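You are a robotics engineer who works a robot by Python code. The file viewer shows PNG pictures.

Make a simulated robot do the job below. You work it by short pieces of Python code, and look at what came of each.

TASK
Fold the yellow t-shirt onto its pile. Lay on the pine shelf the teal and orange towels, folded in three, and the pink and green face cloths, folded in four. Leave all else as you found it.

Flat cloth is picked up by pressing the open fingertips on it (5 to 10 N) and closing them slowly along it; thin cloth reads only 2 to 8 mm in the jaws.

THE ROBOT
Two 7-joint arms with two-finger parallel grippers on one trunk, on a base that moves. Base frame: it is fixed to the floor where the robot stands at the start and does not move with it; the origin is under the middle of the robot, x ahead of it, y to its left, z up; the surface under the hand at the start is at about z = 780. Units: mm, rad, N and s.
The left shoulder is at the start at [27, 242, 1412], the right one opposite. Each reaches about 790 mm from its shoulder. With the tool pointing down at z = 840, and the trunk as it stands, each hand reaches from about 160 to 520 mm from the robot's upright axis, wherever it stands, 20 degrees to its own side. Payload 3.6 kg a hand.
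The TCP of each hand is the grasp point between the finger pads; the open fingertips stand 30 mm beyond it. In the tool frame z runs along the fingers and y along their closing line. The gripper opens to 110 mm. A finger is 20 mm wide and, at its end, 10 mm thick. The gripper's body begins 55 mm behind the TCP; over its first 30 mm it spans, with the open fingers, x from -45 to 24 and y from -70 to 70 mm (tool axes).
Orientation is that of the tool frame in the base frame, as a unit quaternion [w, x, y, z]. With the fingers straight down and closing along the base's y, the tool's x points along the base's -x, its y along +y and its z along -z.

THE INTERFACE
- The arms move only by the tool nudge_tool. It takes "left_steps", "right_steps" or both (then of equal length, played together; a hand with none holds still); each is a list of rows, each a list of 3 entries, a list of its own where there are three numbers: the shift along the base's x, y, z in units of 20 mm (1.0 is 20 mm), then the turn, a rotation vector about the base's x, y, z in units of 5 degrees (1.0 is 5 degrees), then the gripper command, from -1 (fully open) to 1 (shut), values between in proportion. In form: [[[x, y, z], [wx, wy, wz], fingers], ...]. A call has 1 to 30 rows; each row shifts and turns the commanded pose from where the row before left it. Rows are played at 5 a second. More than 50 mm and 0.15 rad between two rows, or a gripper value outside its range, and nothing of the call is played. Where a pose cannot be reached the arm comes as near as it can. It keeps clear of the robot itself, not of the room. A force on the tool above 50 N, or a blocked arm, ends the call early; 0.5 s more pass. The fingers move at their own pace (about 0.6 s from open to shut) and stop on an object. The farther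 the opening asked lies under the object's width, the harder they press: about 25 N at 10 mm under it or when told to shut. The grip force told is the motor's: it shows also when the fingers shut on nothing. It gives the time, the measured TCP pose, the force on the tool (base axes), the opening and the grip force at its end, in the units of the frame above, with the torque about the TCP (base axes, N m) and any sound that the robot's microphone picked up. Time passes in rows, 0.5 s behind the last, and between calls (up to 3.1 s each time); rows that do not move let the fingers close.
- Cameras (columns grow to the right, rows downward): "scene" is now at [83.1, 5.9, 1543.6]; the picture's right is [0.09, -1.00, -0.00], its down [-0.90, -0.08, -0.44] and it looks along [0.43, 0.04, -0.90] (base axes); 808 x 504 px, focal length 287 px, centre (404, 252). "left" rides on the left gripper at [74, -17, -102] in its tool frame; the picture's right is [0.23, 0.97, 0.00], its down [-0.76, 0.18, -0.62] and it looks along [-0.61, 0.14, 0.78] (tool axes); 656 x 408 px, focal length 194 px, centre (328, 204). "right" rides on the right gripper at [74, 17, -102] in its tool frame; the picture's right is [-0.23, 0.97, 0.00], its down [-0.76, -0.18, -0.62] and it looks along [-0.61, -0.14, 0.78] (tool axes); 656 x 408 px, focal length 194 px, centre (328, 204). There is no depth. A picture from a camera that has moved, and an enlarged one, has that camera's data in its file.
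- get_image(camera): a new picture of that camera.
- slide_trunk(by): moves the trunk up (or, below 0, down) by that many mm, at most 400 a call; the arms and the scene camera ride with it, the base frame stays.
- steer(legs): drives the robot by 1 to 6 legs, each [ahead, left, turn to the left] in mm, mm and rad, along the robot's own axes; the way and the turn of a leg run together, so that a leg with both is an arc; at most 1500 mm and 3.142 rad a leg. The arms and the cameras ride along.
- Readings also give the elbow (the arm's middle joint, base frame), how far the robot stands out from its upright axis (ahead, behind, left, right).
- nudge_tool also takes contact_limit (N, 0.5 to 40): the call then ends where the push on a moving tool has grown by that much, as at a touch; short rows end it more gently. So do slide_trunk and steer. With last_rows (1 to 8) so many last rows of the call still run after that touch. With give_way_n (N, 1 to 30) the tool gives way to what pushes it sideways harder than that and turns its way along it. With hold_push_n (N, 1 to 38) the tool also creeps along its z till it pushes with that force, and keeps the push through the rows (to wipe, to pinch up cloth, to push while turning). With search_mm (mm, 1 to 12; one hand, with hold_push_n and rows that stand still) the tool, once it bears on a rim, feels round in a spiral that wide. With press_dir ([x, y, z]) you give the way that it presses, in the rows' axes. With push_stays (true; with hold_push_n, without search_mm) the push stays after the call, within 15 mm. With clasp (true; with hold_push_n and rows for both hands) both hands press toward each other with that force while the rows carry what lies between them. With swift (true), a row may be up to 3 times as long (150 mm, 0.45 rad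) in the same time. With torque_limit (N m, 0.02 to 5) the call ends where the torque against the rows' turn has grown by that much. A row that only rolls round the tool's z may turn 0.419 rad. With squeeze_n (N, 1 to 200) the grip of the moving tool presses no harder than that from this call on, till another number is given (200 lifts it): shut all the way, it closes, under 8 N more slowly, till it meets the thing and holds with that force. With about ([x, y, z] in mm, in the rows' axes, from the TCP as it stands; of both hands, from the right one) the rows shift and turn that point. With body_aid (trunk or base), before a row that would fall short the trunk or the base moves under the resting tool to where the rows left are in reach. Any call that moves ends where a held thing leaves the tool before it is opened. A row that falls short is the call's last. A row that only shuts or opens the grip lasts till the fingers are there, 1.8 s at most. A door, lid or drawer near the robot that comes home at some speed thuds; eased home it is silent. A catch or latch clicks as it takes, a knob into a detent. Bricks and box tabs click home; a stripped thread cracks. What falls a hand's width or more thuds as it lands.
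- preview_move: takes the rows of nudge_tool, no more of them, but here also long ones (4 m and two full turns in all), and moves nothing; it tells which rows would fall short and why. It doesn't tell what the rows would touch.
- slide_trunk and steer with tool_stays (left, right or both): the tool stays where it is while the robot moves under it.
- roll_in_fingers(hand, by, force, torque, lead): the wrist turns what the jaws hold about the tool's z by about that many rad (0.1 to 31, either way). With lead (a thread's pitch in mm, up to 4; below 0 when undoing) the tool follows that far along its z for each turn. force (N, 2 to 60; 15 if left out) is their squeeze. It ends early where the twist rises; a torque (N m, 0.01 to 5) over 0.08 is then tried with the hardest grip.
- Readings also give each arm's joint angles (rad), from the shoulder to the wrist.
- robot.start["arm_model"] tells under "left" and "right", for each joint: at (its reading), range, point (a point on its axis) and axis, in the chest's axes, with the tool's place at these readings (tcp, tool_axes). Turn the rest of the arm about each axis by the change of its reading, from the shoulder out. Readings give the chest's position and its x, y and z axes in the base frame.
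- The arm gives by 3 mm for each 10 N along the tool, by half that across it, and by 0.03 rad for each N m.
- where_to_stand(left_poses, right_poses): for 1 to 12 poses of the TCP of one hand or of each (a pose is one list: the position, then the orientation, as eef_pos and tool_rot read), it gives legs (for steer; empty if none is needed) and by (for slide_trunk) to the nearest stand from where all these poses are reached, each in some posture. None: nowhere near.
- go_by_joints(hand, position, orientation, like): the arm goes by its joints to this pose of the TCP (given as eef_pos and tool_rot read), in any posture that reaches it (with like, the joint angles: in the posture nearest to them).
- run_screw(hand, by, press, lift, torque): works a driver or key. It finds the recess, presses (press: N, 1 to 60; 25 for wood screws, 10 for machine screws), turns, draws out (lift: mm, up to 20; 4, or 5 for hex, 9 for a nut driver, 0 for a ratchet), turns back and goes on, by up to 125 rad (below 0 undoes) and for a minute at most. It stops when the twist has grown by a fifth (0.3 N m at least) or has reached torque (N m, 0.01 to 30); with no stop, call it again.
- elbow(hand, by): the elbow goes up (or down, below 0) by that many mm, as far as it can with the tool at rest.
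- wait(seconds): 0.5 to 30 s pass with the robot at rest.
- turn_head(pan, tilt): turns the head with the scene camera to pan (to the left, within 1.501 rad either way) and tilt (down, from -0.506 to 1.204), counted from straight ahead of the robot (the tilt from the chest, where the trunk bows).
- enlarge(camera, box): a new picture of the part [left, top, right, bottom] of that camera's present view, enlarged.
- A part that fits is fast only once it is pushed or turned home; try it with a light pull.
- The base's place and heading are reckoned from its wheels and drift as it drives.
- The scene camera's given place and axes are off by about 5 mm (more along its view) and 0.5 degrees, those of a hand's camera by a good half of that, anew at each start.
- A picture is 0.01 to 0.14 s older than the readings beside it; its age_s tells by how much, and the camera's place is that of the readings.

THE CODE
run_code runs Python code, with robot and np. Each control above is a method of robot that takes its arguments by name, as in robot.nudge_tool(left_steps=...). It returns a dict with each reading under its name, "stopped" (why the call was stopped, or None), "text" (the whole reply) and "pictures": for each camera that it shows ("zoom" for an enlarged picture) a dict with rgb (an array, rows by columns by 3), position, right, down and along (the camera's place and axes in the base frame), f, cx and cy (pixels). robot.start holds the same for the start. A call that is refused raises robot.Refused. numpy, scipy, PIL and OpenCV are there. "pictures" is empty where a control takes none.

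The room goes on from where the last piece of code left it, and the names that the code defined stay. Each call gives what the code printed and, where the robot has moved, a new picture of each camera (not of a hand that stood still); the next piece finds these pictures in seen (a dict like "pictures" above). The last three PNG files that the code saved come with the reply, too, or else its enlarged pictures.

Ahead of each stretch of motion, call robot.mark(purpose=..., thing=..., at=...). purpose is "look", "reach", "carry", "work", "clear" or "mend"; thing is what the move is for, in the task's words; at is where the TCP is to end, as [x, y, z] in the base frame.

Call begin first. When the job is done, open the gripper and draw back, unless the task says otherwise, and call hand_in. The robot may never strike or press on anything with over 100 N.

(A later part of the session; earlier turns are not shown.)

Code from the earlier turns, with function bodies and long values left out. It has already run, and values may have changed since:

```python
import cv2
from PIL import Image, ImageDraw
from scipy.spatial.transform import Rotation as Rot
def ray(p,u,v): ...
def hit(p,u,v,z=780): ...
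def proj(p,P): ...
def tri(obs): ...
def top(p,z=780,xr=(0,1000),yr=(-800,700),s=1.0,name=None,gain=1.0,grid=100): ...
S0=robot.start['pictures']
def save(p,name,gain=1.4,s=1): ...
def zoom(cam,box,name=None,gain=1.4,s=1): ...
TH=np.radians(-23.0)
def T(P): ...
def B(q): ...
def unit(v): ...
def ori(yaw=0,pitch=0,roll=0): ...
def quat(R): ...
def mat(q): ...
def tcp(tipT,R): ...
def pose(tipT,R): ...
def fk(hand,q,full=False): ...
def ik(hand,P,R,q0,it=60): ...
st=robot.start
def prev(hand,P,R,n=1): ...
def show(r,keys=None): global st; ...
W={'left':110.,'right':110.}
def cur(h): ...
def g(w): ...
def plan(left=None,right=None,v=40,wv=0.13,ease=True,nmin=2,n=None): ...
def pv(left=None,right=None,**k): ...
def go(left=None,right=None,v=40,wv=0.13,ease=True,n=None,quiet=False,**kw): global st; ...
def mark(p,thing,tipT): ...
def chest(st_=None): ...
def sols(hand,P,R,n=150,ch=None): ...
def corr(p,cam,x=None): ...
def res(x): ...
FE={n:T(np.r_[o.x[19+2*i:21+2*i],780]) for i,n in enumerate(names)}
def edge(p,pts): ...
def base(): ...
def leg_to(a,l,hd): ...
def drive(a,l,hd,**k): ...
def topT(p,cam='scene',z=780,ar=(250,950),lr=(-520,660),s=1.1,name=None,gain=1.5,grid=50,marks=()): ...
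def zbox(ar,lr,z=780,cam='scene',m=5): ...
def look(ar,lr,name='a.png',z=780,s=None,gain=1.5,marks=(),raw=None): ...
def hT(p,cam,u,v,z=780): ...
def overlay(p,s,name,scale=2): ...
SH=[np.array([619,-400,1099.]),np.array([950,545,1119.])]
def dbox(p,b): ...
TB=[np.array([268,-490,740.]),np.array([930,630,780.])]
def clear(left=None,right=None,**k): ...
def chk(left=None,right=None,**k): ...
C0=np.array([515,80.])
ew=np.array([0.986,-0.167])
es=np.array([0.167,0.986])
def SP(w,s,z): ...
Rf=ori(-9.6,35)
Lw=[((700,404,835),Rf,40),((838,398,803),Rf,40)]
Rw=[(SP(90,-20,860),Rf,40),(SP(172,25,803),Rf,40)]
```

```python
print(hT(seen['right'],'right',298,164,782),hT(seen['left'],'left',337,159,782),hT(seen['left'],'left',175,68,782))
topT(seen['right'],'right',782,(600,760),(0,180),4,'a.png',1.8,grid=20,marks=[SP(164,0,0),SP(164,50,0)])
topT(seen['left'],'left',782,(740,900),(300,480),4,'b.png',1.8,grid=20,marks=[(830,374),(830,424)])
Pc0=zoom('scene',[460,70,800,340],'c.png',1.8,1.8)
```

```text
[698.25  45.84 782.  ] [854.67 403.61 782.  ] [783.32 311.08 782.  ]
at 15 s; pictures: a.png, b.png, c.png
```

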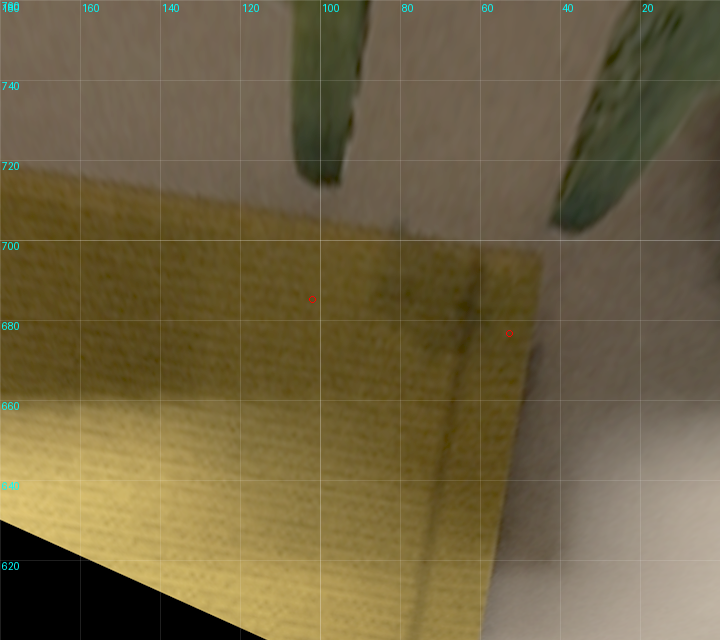

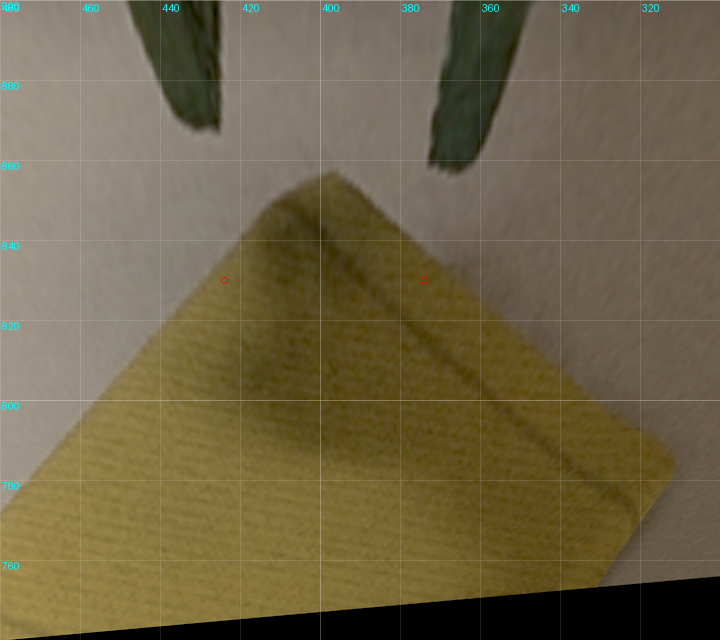

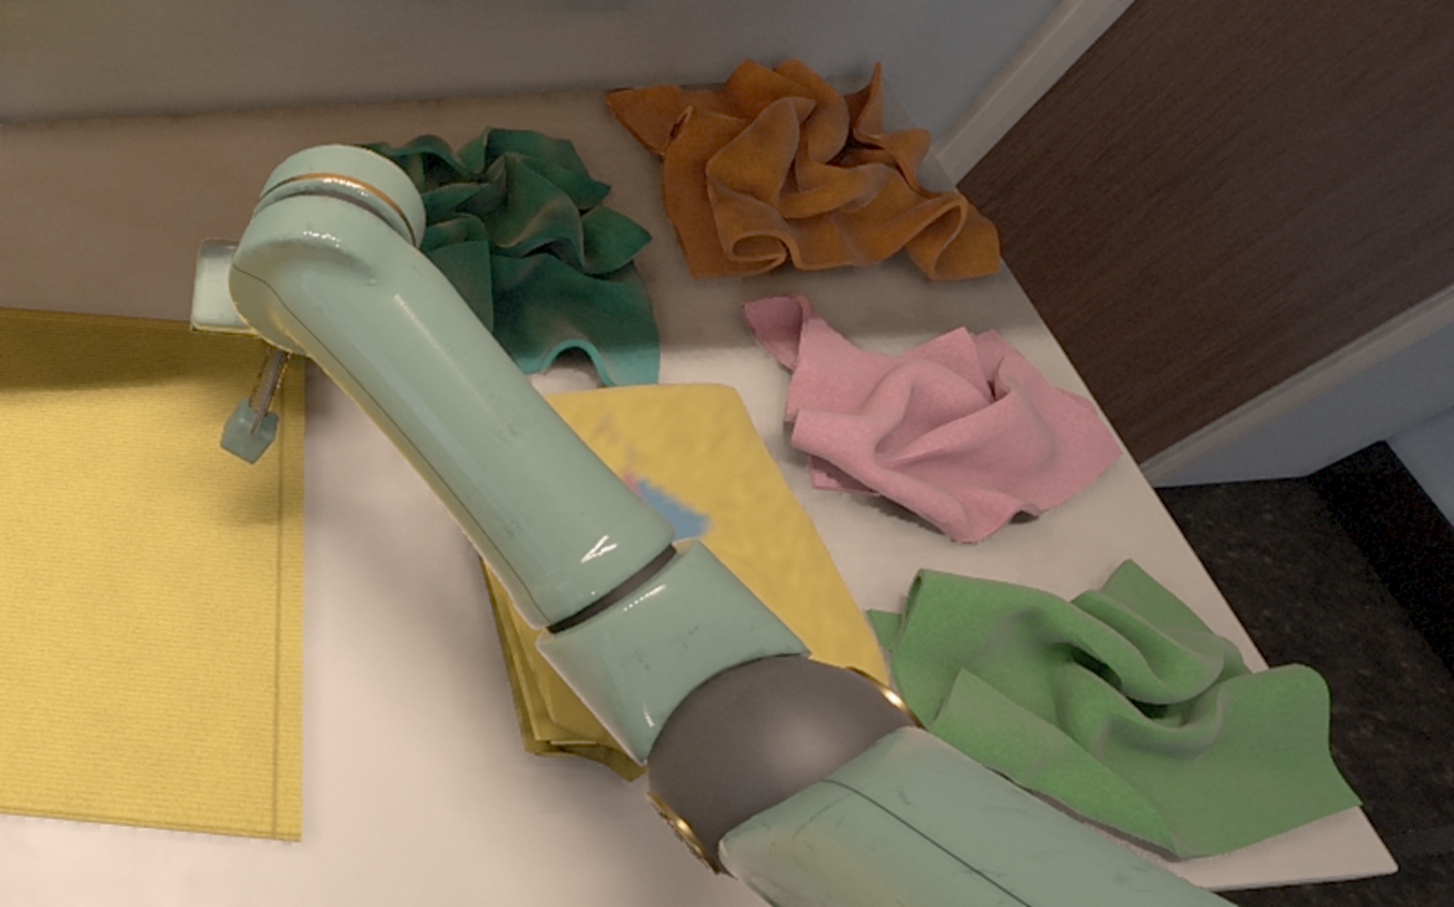

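```python
def pinch(hands,force=7,settle=5,nclose=8,w_end=0,press=(0,0,-1),quiet=False):
    global st
    rows={}
    for h in hands:
        ws=[W[h]]*settle+list(np.linspace(W[h],w_end,nclose+1)[1:])+[w_end]
        rows[h+'_steps']=[[[0,0,0],[0,0,0],g(w)] for w in ws];W[h]=w_end
    r=robot.nudge_tool(**rows,hold_push_n=force,press_dir=[float(x) for x in B(np.array(press,float))]);st=r
    if not quiet:show(r)
    return r
r=go([((832,398,791),Rf,40)],[((691,77,791),Rf,40)],v=15)
r=pinch(['left','right'],settle=6)
zoom('left',[230,80,430,210],'a.png',2.0,1.4);zoom('right',[230,80,430,210],'b.png',2.0,1.4);
```

```text
t 16.7 stopped: None
left tip [831.46 397.79 791.88] dir [ 0.56 -0.1  -0.82] y [ 0.17  0.99 -0.  ] F [ 0.45 -0.03  0.1 ] w 40.3 0.2 elb [426. 487. 959.] q [ 0.82  0.18 -0.2   1.08  0.58 -1.31  0.47]
right tip [690.48  77.53 791.4 ] dir [ 0.56 -0.09 -0.82] y [ 0.17  0.99 -0.  ] F [-0.12  0.28  0.2 ] w 40.3 0.1 elb [319. -50. 943.] q [ 0.79  0.11 -0.81  1.37  0.56 -1.56  1.23]
base [ 91.14 247.49] -9.9 chest [ 145.16  238.48 1185.1 ] [0.8284, -0.5398, -0.1496] [710.0, 310.0, 350.0, 330.0]
   left joints allow a turn about the tool's z of : [4.014, -3.316]
   right joints allow a turn about the tool's z of : [1.745, -5.061]
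t 26.5 stopped: None
left tip [831.29 397.65 784.26] dir [ 0.57 -0.1  -0.82] y [ 0.17  0.99 -0.  ] F [-0.56 -1.76  6.2 ] w 2.9 25.1 elb [425. 486. 958.] q [ 0.82  0.18 -0.2   1.05  0.57 -1.27  0.45]
right tip [689.67  77.42 788.4 ] dir [ 0.57 -0.1  -0.81] y [ 0.17  0.99 -0.  ] F [0.19 1.6  6.5 ] w 3.2 25.2 elb [317. -49. 941.] q [ 0.78  0.1  -0.81  1.37  0.54 -1.54  1.23]
base [ 91.14 247.49] -9.9 chest [ 143.97  238.73 1185.1 ] [0.8286, -0.5399, -0.1485] [710.0, 310.0, 350.0, 330.0]
   left_mean force : [-0.41, 0.11, 6.49]
   right_mean force : [0.08, 0.2, 6.71]
   left joints allow a turn about the tool's z of : [4.014, -3.491]
   right joints allow a turn about the tool's z of : [1.745, -5.061]
at 27 s; pictures: scene, right, left, a.png, b.png
```

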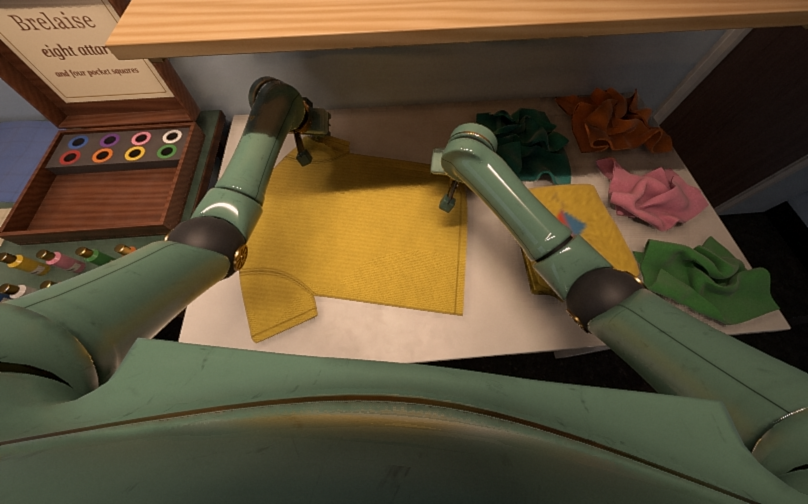

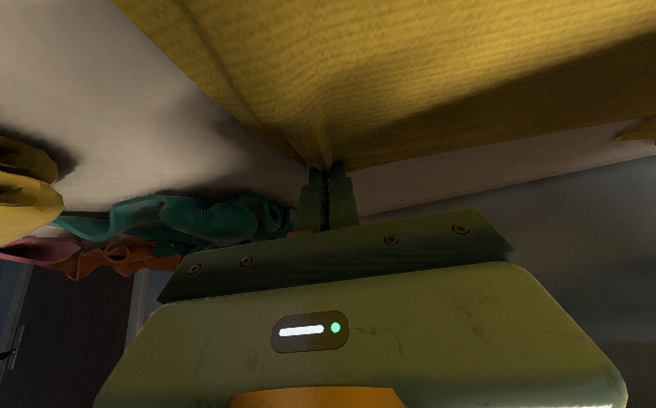

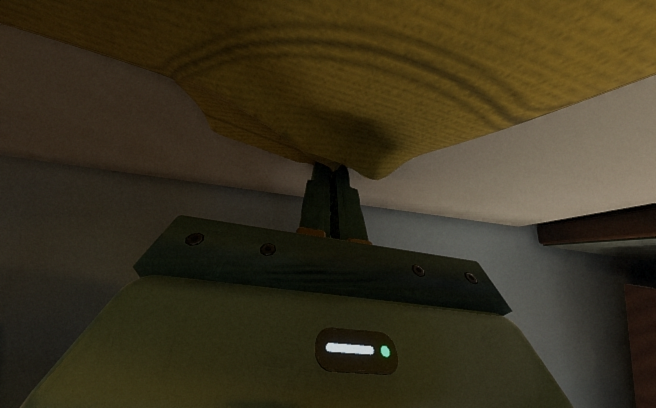

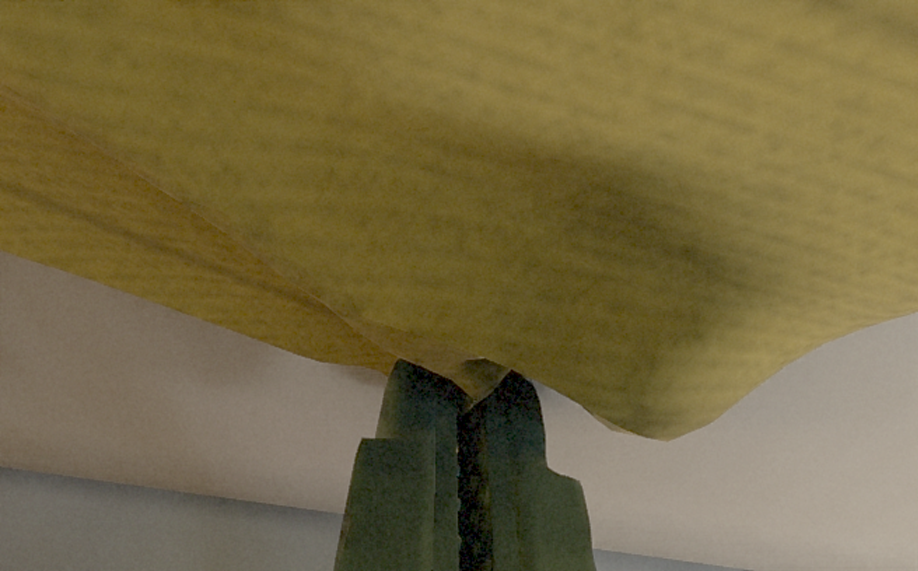

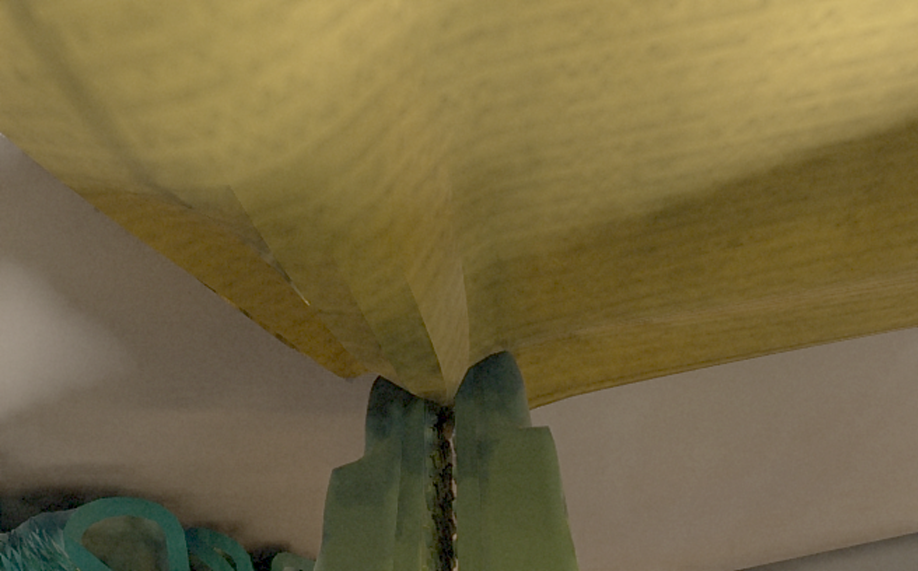

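```python
p=look((280,900),(0,650))
```

```text
at 27 s; pictures: a.png
```

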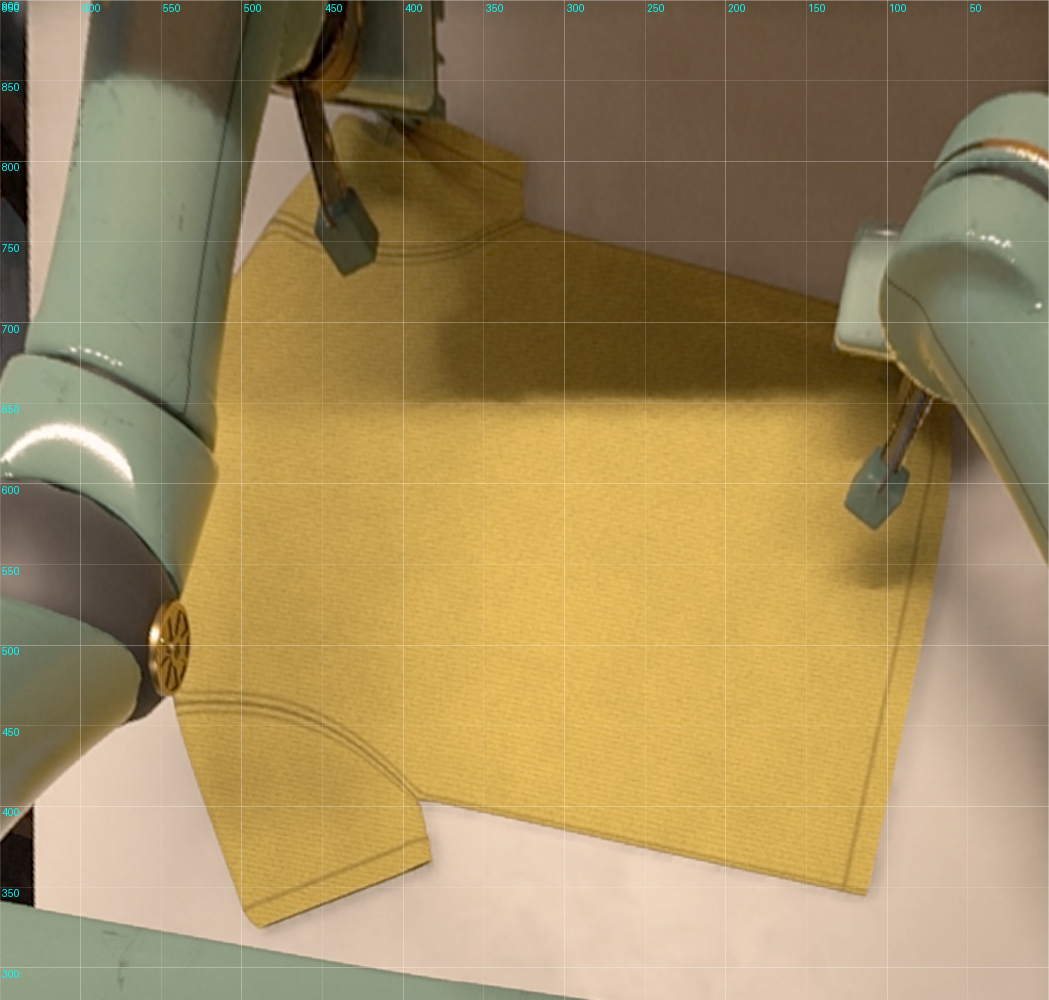

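```python
C0=np.array([520,76.]);ew=np.array([0.978,-0.208]);es=np.array([0.208,0.978])
def arc(w0,w1,s0,s1,h,z0,z1,yaw,p0,p1,n=6,pm=None):
    out=[]
    for i in range(1,n+1):
        t=i/n;th=np.pi*t;f=(1-np.cos(th))/2
        pp=p0+(p1-p0)*t if pm is None else np.interp(t,[0,0.35,1],[p0,pm,p1])
        out.append((SP(w0+(w1-w0)*f,s0+(s1-s0)*f,z0+(z1-z0)*t+h*np.sin(th)),ori(yaw,pp),None))
    return out
Lw=arc(238,-32,378,376,95,786,803,-12,35,45,pm=47);Rw=arc(166,48,35,33,50,789,803,-12,35,45,pm=45)
if chk(Lw,Rw,v=25):
    mark('work','yellow t-shirt',Lw[-1][0]);r=go(Lw,Rw,v=25)
    p=look((280,900),(0,650))
```

```text
left {'wrist_sh': 15, 'arm_sh': 23, 'elb_tb': 47, 'cam_tb': 48, 'ikerr': 0} q [-0.2   0.3   0.01  2.27  0.55 -1.33  0.54]
right {'cam_tb': 48, 'ikerr': 0} q [ 0.45  0.22 -0.9   1.89  0.27 -1.74  1.49]
16 rows; every row is in reach
t 30.3 stopped: None
left tip [567.02 451.04 799.27] dir [ 0.69 -0.15 -0.7 ] y [0.21 0.98 0.  ] F [ 0.47 -1.87  0.5 ] w 2.9 24.9 elb [148. 576. 892.] q [-0.21  0.3   0.01  2.27  0.53 -1.3   0.53]
right tip [574.15  98.49 799.71] dir [ 0.69 -0.14 -0.71] y [0.21 0.98 0.  ] F [-0.3   1.72  0.6 ] w 3.2 24.9 elb [221. -67. 892.] q [ 0.45  0.22 -0.9   1.89  0.28 -1.74  1.49]
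base [ 91.14 247.49] -9.9 chest [ 144.9   238.58 1184.9 ] [0.8284, -0.5398, -0.1495] [510.0, 310.0, 390.0, 350.0]
   left joints allow a turn about the tool's z of : [4.887, -0.873]
   right joints allow a turn about the tool's z of : [1.222, -5.934]
at 31 s; pictures: scene, right, left, a.png
```

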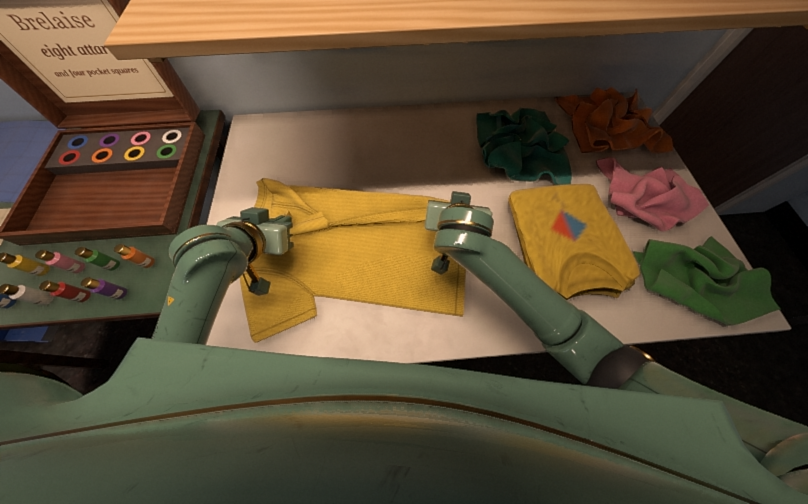

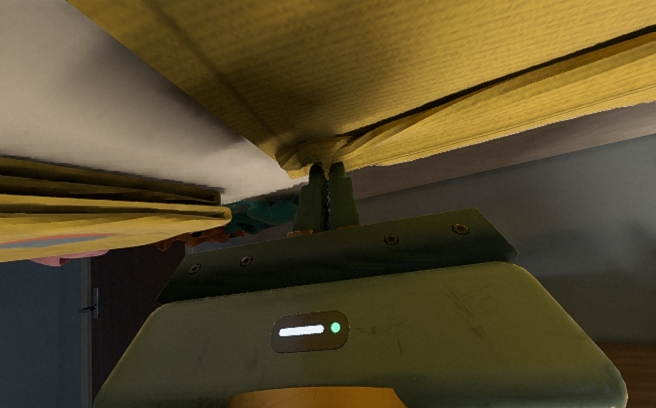

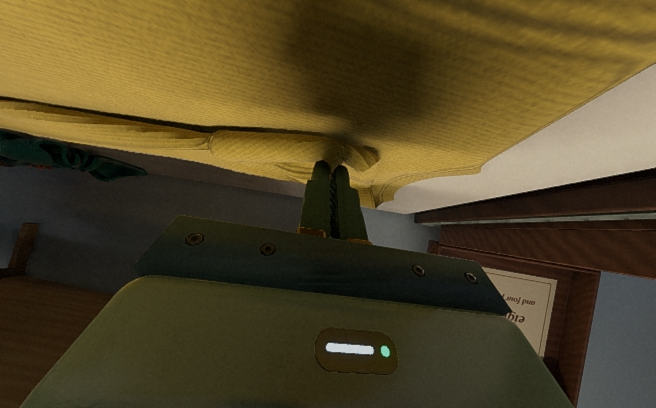

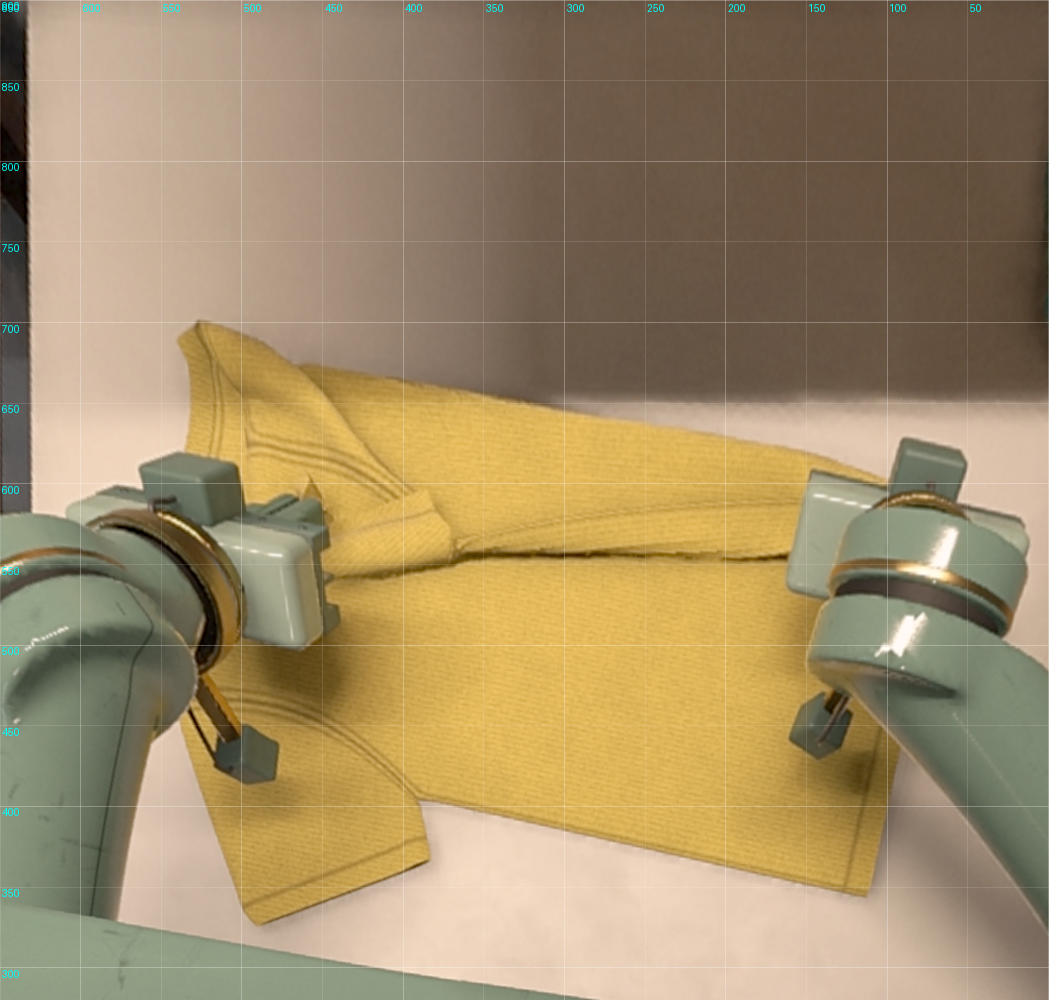

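```python
Lw=[(SP(30,376,865),ori(-12,58),None),(SP(118,378,897),ori(-12,66),None),(SP(70,378,905),ori(-12,70),None),(SP(8,378,872),ori(-12,72),None)]
Rw=[(SP(72,33,826),ori(-12,55),None),(SP(122,33,832),ori(-12,60),None),(SP(92,33,838),ori(-12,62),None),(SP(66,33,829),ori(-12,62),None)]
if chk(Lw,Rw,v=25):
    mark('mend','yellow t-shirt',Lw[-1][0]);r=go(Lw,Rw,v=25)
    p=look((280,900),(0,650),raw='b.png')
```

```text
left {'elb_tb': 45, 'cam_tb': 44, 'ikerr': 0} q [-0.26  0.27  0.03  2.25  0.24 -0.67  0.38]
right {'cam_tb': 28, 'ikerr': 0} q [ 0.47  0.29 -1.03  1.89 -0.09 -1.55  1.62]
14 rows; every row is in reach
t 33.9 stopped: None
left tip [606.03 443.49 871.67] dir [ 0.93 -0.2  -0.32] y [ 0.21  0.98 -0.  ] F [ 0.59 -1.38 -0.1 ] w 2.9 25.3 elb [128. 571. 894.] q [-0.26  0.26  0.03  2.26  0.24 -0.69  0.38]
right tip [590.69  93.93 828.66] dir [ 0.86 -0.19 -0.47] y [ 0.21  0.98 -0.  ] F [-0.31  1.5   0.2 ] w 3.2 25.2 elb [218. -86. 895.] q [ 0.46  0.29 -1.03  1.89 -0.09 -1.56  1.61]
base [ 91.14 247.49] -9.9 chest [ 144.98  238.4  1184.9 ] [0.8284, -0.5398, -0.1497] [520.0, 310.0, 380.0, 370.0]
   left joints allow a turn about the tool's z of : [5.236, -1.047]
   right joints allow a turn about the tool's z of : [1.745, -6.109]
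at 34 s; pictures: scene, right, left, b.png, a.png
```

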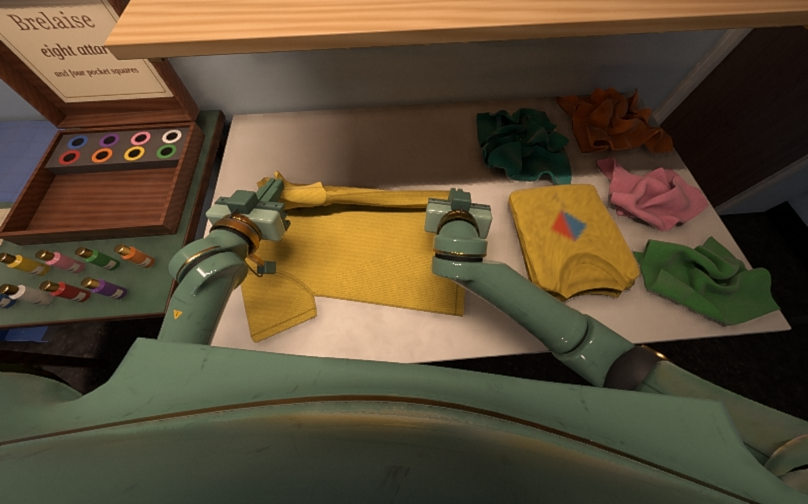

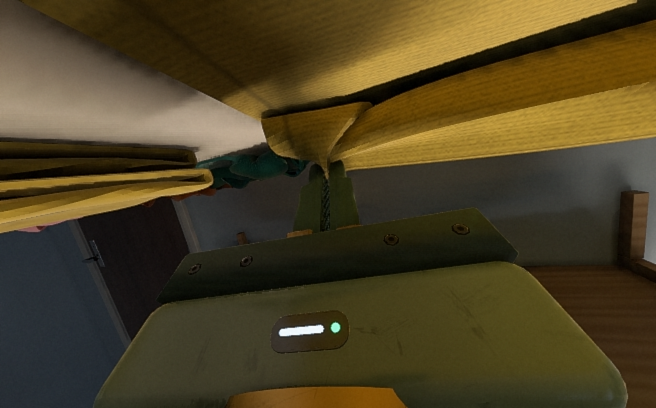

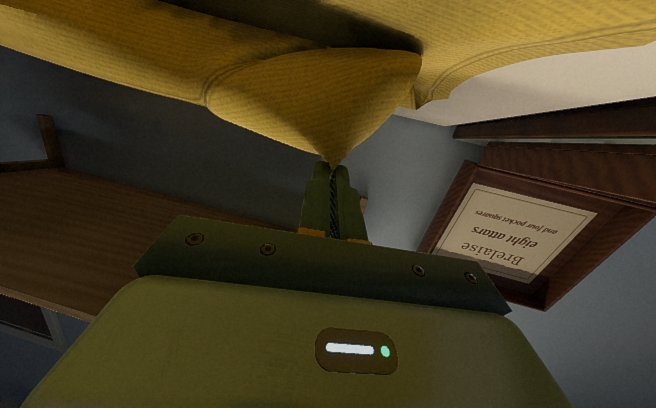

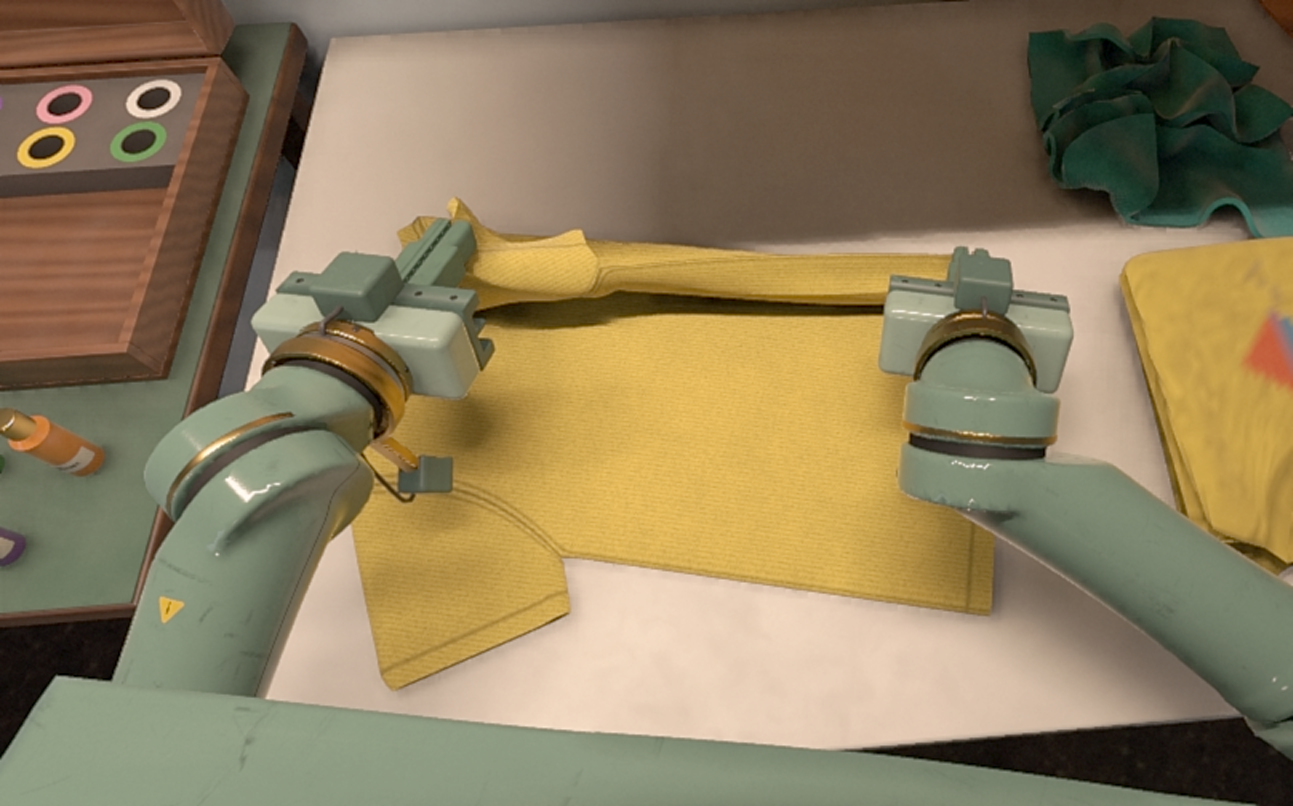

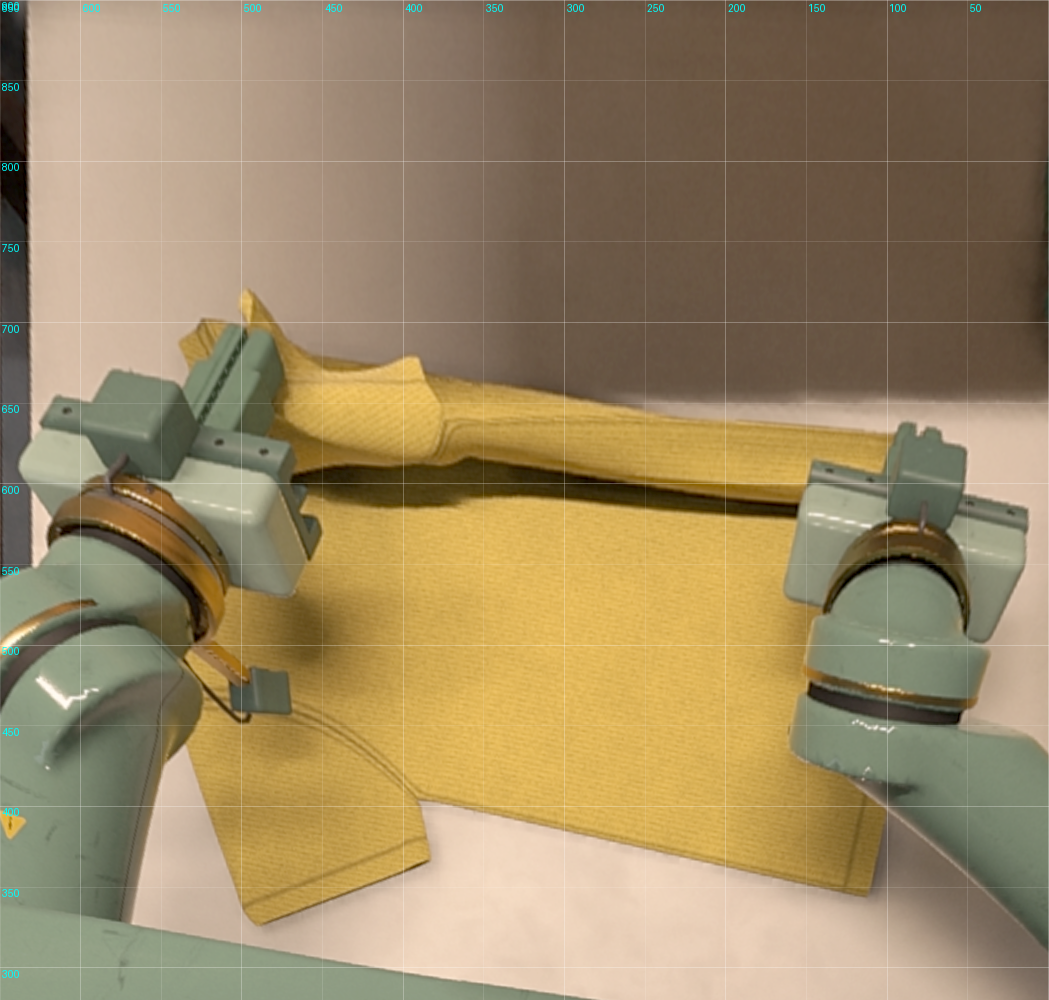

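```python
Lw=[(SP(110,378,890),ori(-12,62),None),(SP(203,378,862),ori(-12,52),None)]
Rw=[(SP(110,33,832),ori(-12,56),None),(SP(150,33,818),ori(-12,48),None)]
if chk(Lw,Rw,v=28):
    r=go(Lw,Rw,v=28,quiet=True)
    p=look((280,900),(0,650),name='b.png')
    Lw=[(SP(150,378,885),ori(-12,62),None),(SP(85,378,905),ori(-12,72),None),(SP(8,378,880),ori(-12,76),None)]
    Rw=[(SP(125,33,830),ori(-12,56),None),(SP(98,33,836),ori(-12,62),None),(SP(68,33,832),ori(-12,64),None)]
    if chk(Lw,Rw,v=25):
        mark('work','yellow t-shirt',Lw[-1][0]);r=go(Lw,Rw,v=25)
        p=look((280,900),(0,650))
```

```text
left {'wrist_sh': 42, 'arm_sh': 50, 'elb_tb': 46, 'cam_tb': 54, 'ikerr': 0} q [ 0.55  0.24 -0.13  1.6   0.54 -1.25  0.46]
right {'cam_tb': 32, 'ikerr': 0} q [ 0.69  0.18 -0.89  1.59  0.31 -1.53  1.41]
9 rows; every row is in reach
left {'wrist_sh': 46, 'arm_sh': 54, 'elb_tb': 47, 'cam_tb': 42, 'ikerr': 0} q [-0.28  0.26  0.03  2.24  0.17 -0.56  0.37]
right {'cam_tb': 26, 'ikerr': 0} q [ 0.46  0.29 -1.04  1.88 -0.14 -1.52  1.63]
10 rows; every row is in reach
t 39.7 stopped: None
left tip [606.83 443.98 880.75] dir [ 0.95 -0.2  -0.24] y [0.21 0.98 0.01] F [ 0.8  -1.62 -0.1 ] w 2.9 25.3 elb [123. 570. 896.] q [-0.28  0.26  0.03  2.25  0.17 -0.57  0.37]
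right tip [593.    94.08 831.71] dir [ 0.88 -0.18 -0.44] y [0.2  0.98 0.  ] F [-0.22  1.54  0.3 ] w 3.2 24.9 elb [218. -88. 896.] q [ 0.47  0.3  -1.04  1.89 -0.13 -1.53  1.63]
base [ 91.14 247.49] -9.9 chest [ 145.03  238.53 1185.  ] [0.8284, -0.5398, -0.1496] [530.0, 310.0, 380.0, 370.0]
   left joints allow a turn about the tool's z of : [5.236, -1.222]
   right joints allow a turn about the tool's z of : [1.745, -6.109]
at 40 s; pictures: scene, left, b.png, a.png
```

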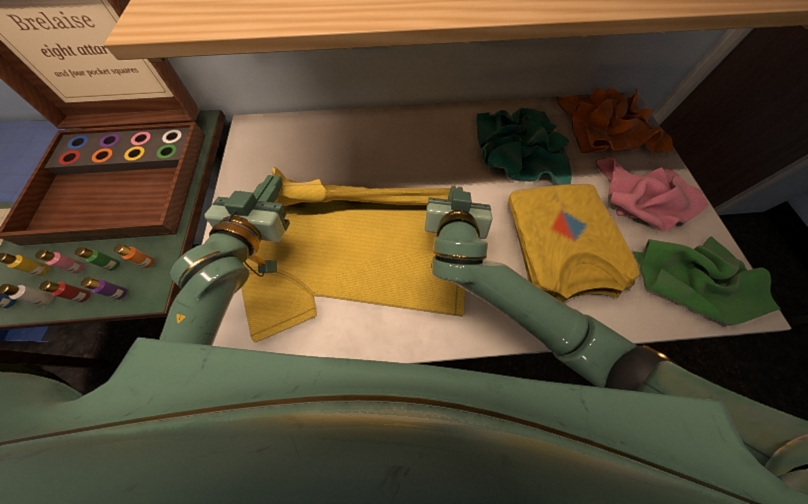

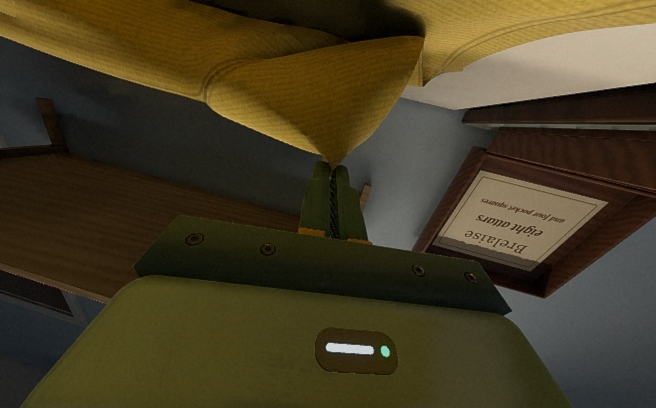

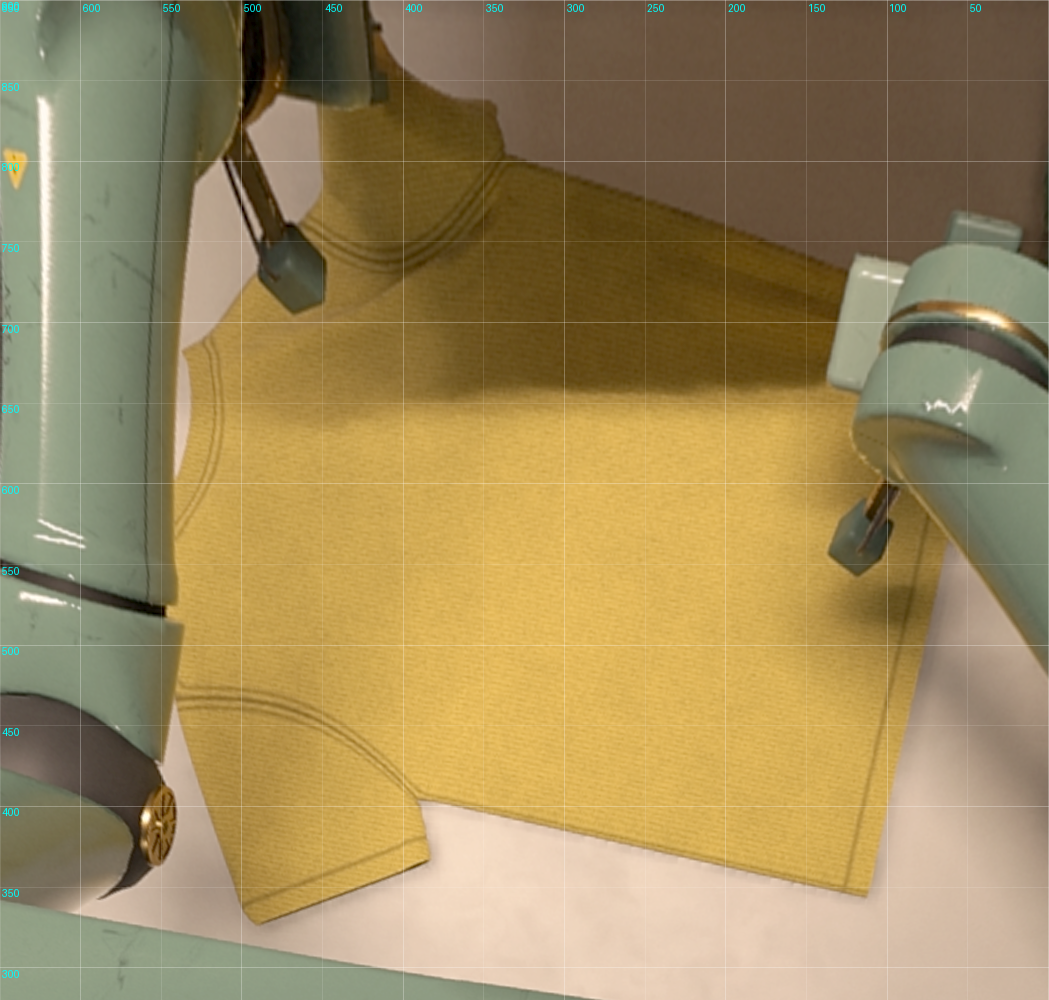

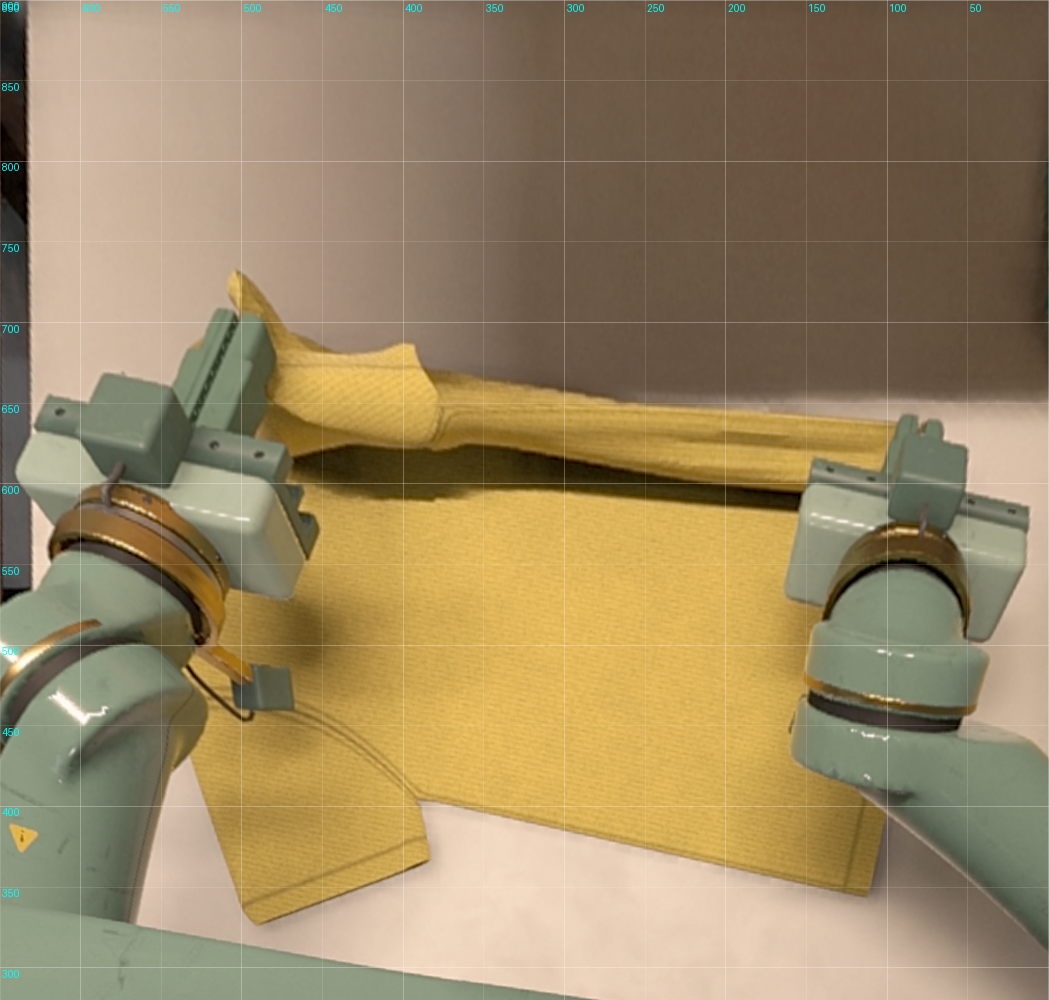

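```python
Lw=[(SP(-15,378,860),ori(-12,72),0),(SP(-38,378,846),ori(-12,68),45),(SP(-80,378,885),ori(-12,60),45)]
Rw=[(SP(66,33,832),ori(-12,64),30),(SP(52,33,838),ori(-12,64),45),(SP(10,33,885),ori(-12,58),45)]
if chk(Lw,Rw,v=12):
    mark('clear','yellow t-shirt',Lw[-1][0]);r=go(Lw,Rw,v=12)
    p=look((280,900),(0,650),raw='b.png')
```

```text
left {'cam_tb': 28, 'ikerr': -22} q [-0.51  0.33  0.11  2.51  0.39 -1.    0.51]
right {'cam_tb': 26, 'ikerr': 0} q [ 0.35  0.22 -0.95  2.18  0.04 -1.85  1.5 ]
12 rows; left hand would fall short: row 11, 12 (row 11: joint 4 at its end (1 is at the shoulder); short by 9.0 mm and 0.017 rad; the last pose is in reach with the trunk moved by 50.0 mm; with body_aid the robot looks for a place from which the rows are in reach)
at 40 s; pictures: scene
```

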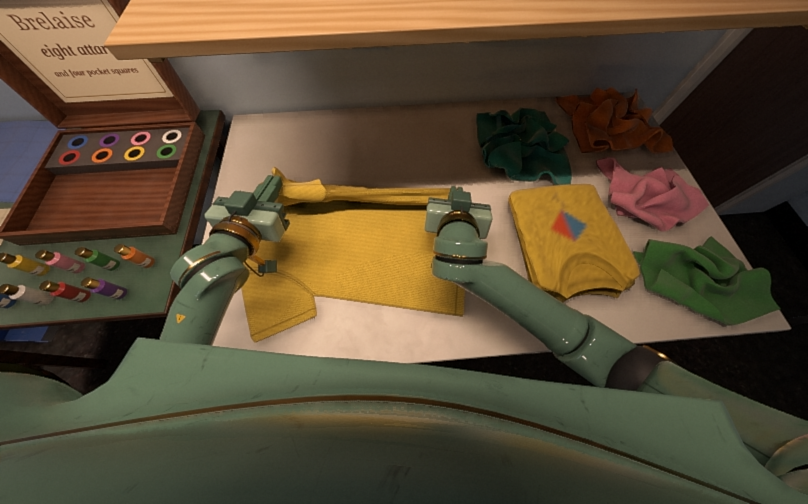

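```python
Lw=[(SP(-15,378,860),ori(-12,72),0),(SP(-38,378,846),ori(-12,68),45),(SP(-50,390,875),ori(-12,55),45)]
Rw=[(SP(66,33,832),ori(-12,64),30),(SP(52,33,838),ori(-12,64),45),(SP(10,15,875),ori(-12,52),45)]
if chk(Lw,Rw,v=12):
    mark('clear','yellow t-shirt',Lw[-1][0]);r=go(Lw,Rw,v=12)
    p=look((280,900),(0,650),raw='b.png')
```

```text
left {'cam_tb': 28, 'ikerr': 0} q [-0.34  0.39  0.11  2.48  0.54 -1.21  0.58]
right {'cam_tb': 26, 'ikerr': 0} q [ 0.33  0.23 -0.87  2.21  0.2  -1.91  1.46]
12 rows; every row is in reach
t 42.7 stopped: None
left tip [551.74 468.48 874.65] dir [ 0.8  -0.17 -0.57] y [ 0.21  0.98 -0.  ] F [ 0.35 -0.07  0.2 ] w 45.1 0.1 elb [119. 613. 916.] q [-0.34  0.39  0.11  2.48  0.53 -1.19  0.58]
right tip [533.13  88.23 875.13] dir [ 0.77 -0.17 -0.61] y [ 0.21  0.98 -0.01] F [-0.08  0.18 -0.2 ] w 45.4 0.2 elb [185. -64. 882.] q [ 0.33  0.23 -0.87  2.2   0.17 -1.91  1.46]
base [ 91.14 247.49] -9.9 chest [ 144.67  238.6  1185.4 ] [0.8285, -0.5399, -0.1491] [470.0, 310.0, 430.0, 360.0]
   left joints allow a turn about the tool's z of : [4.887, -1.047]
   right joints allow a turn about the tool's z of : [1.222, -6.109]
at 43 s; pictures: scene, right, left, b.png, a.png
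```

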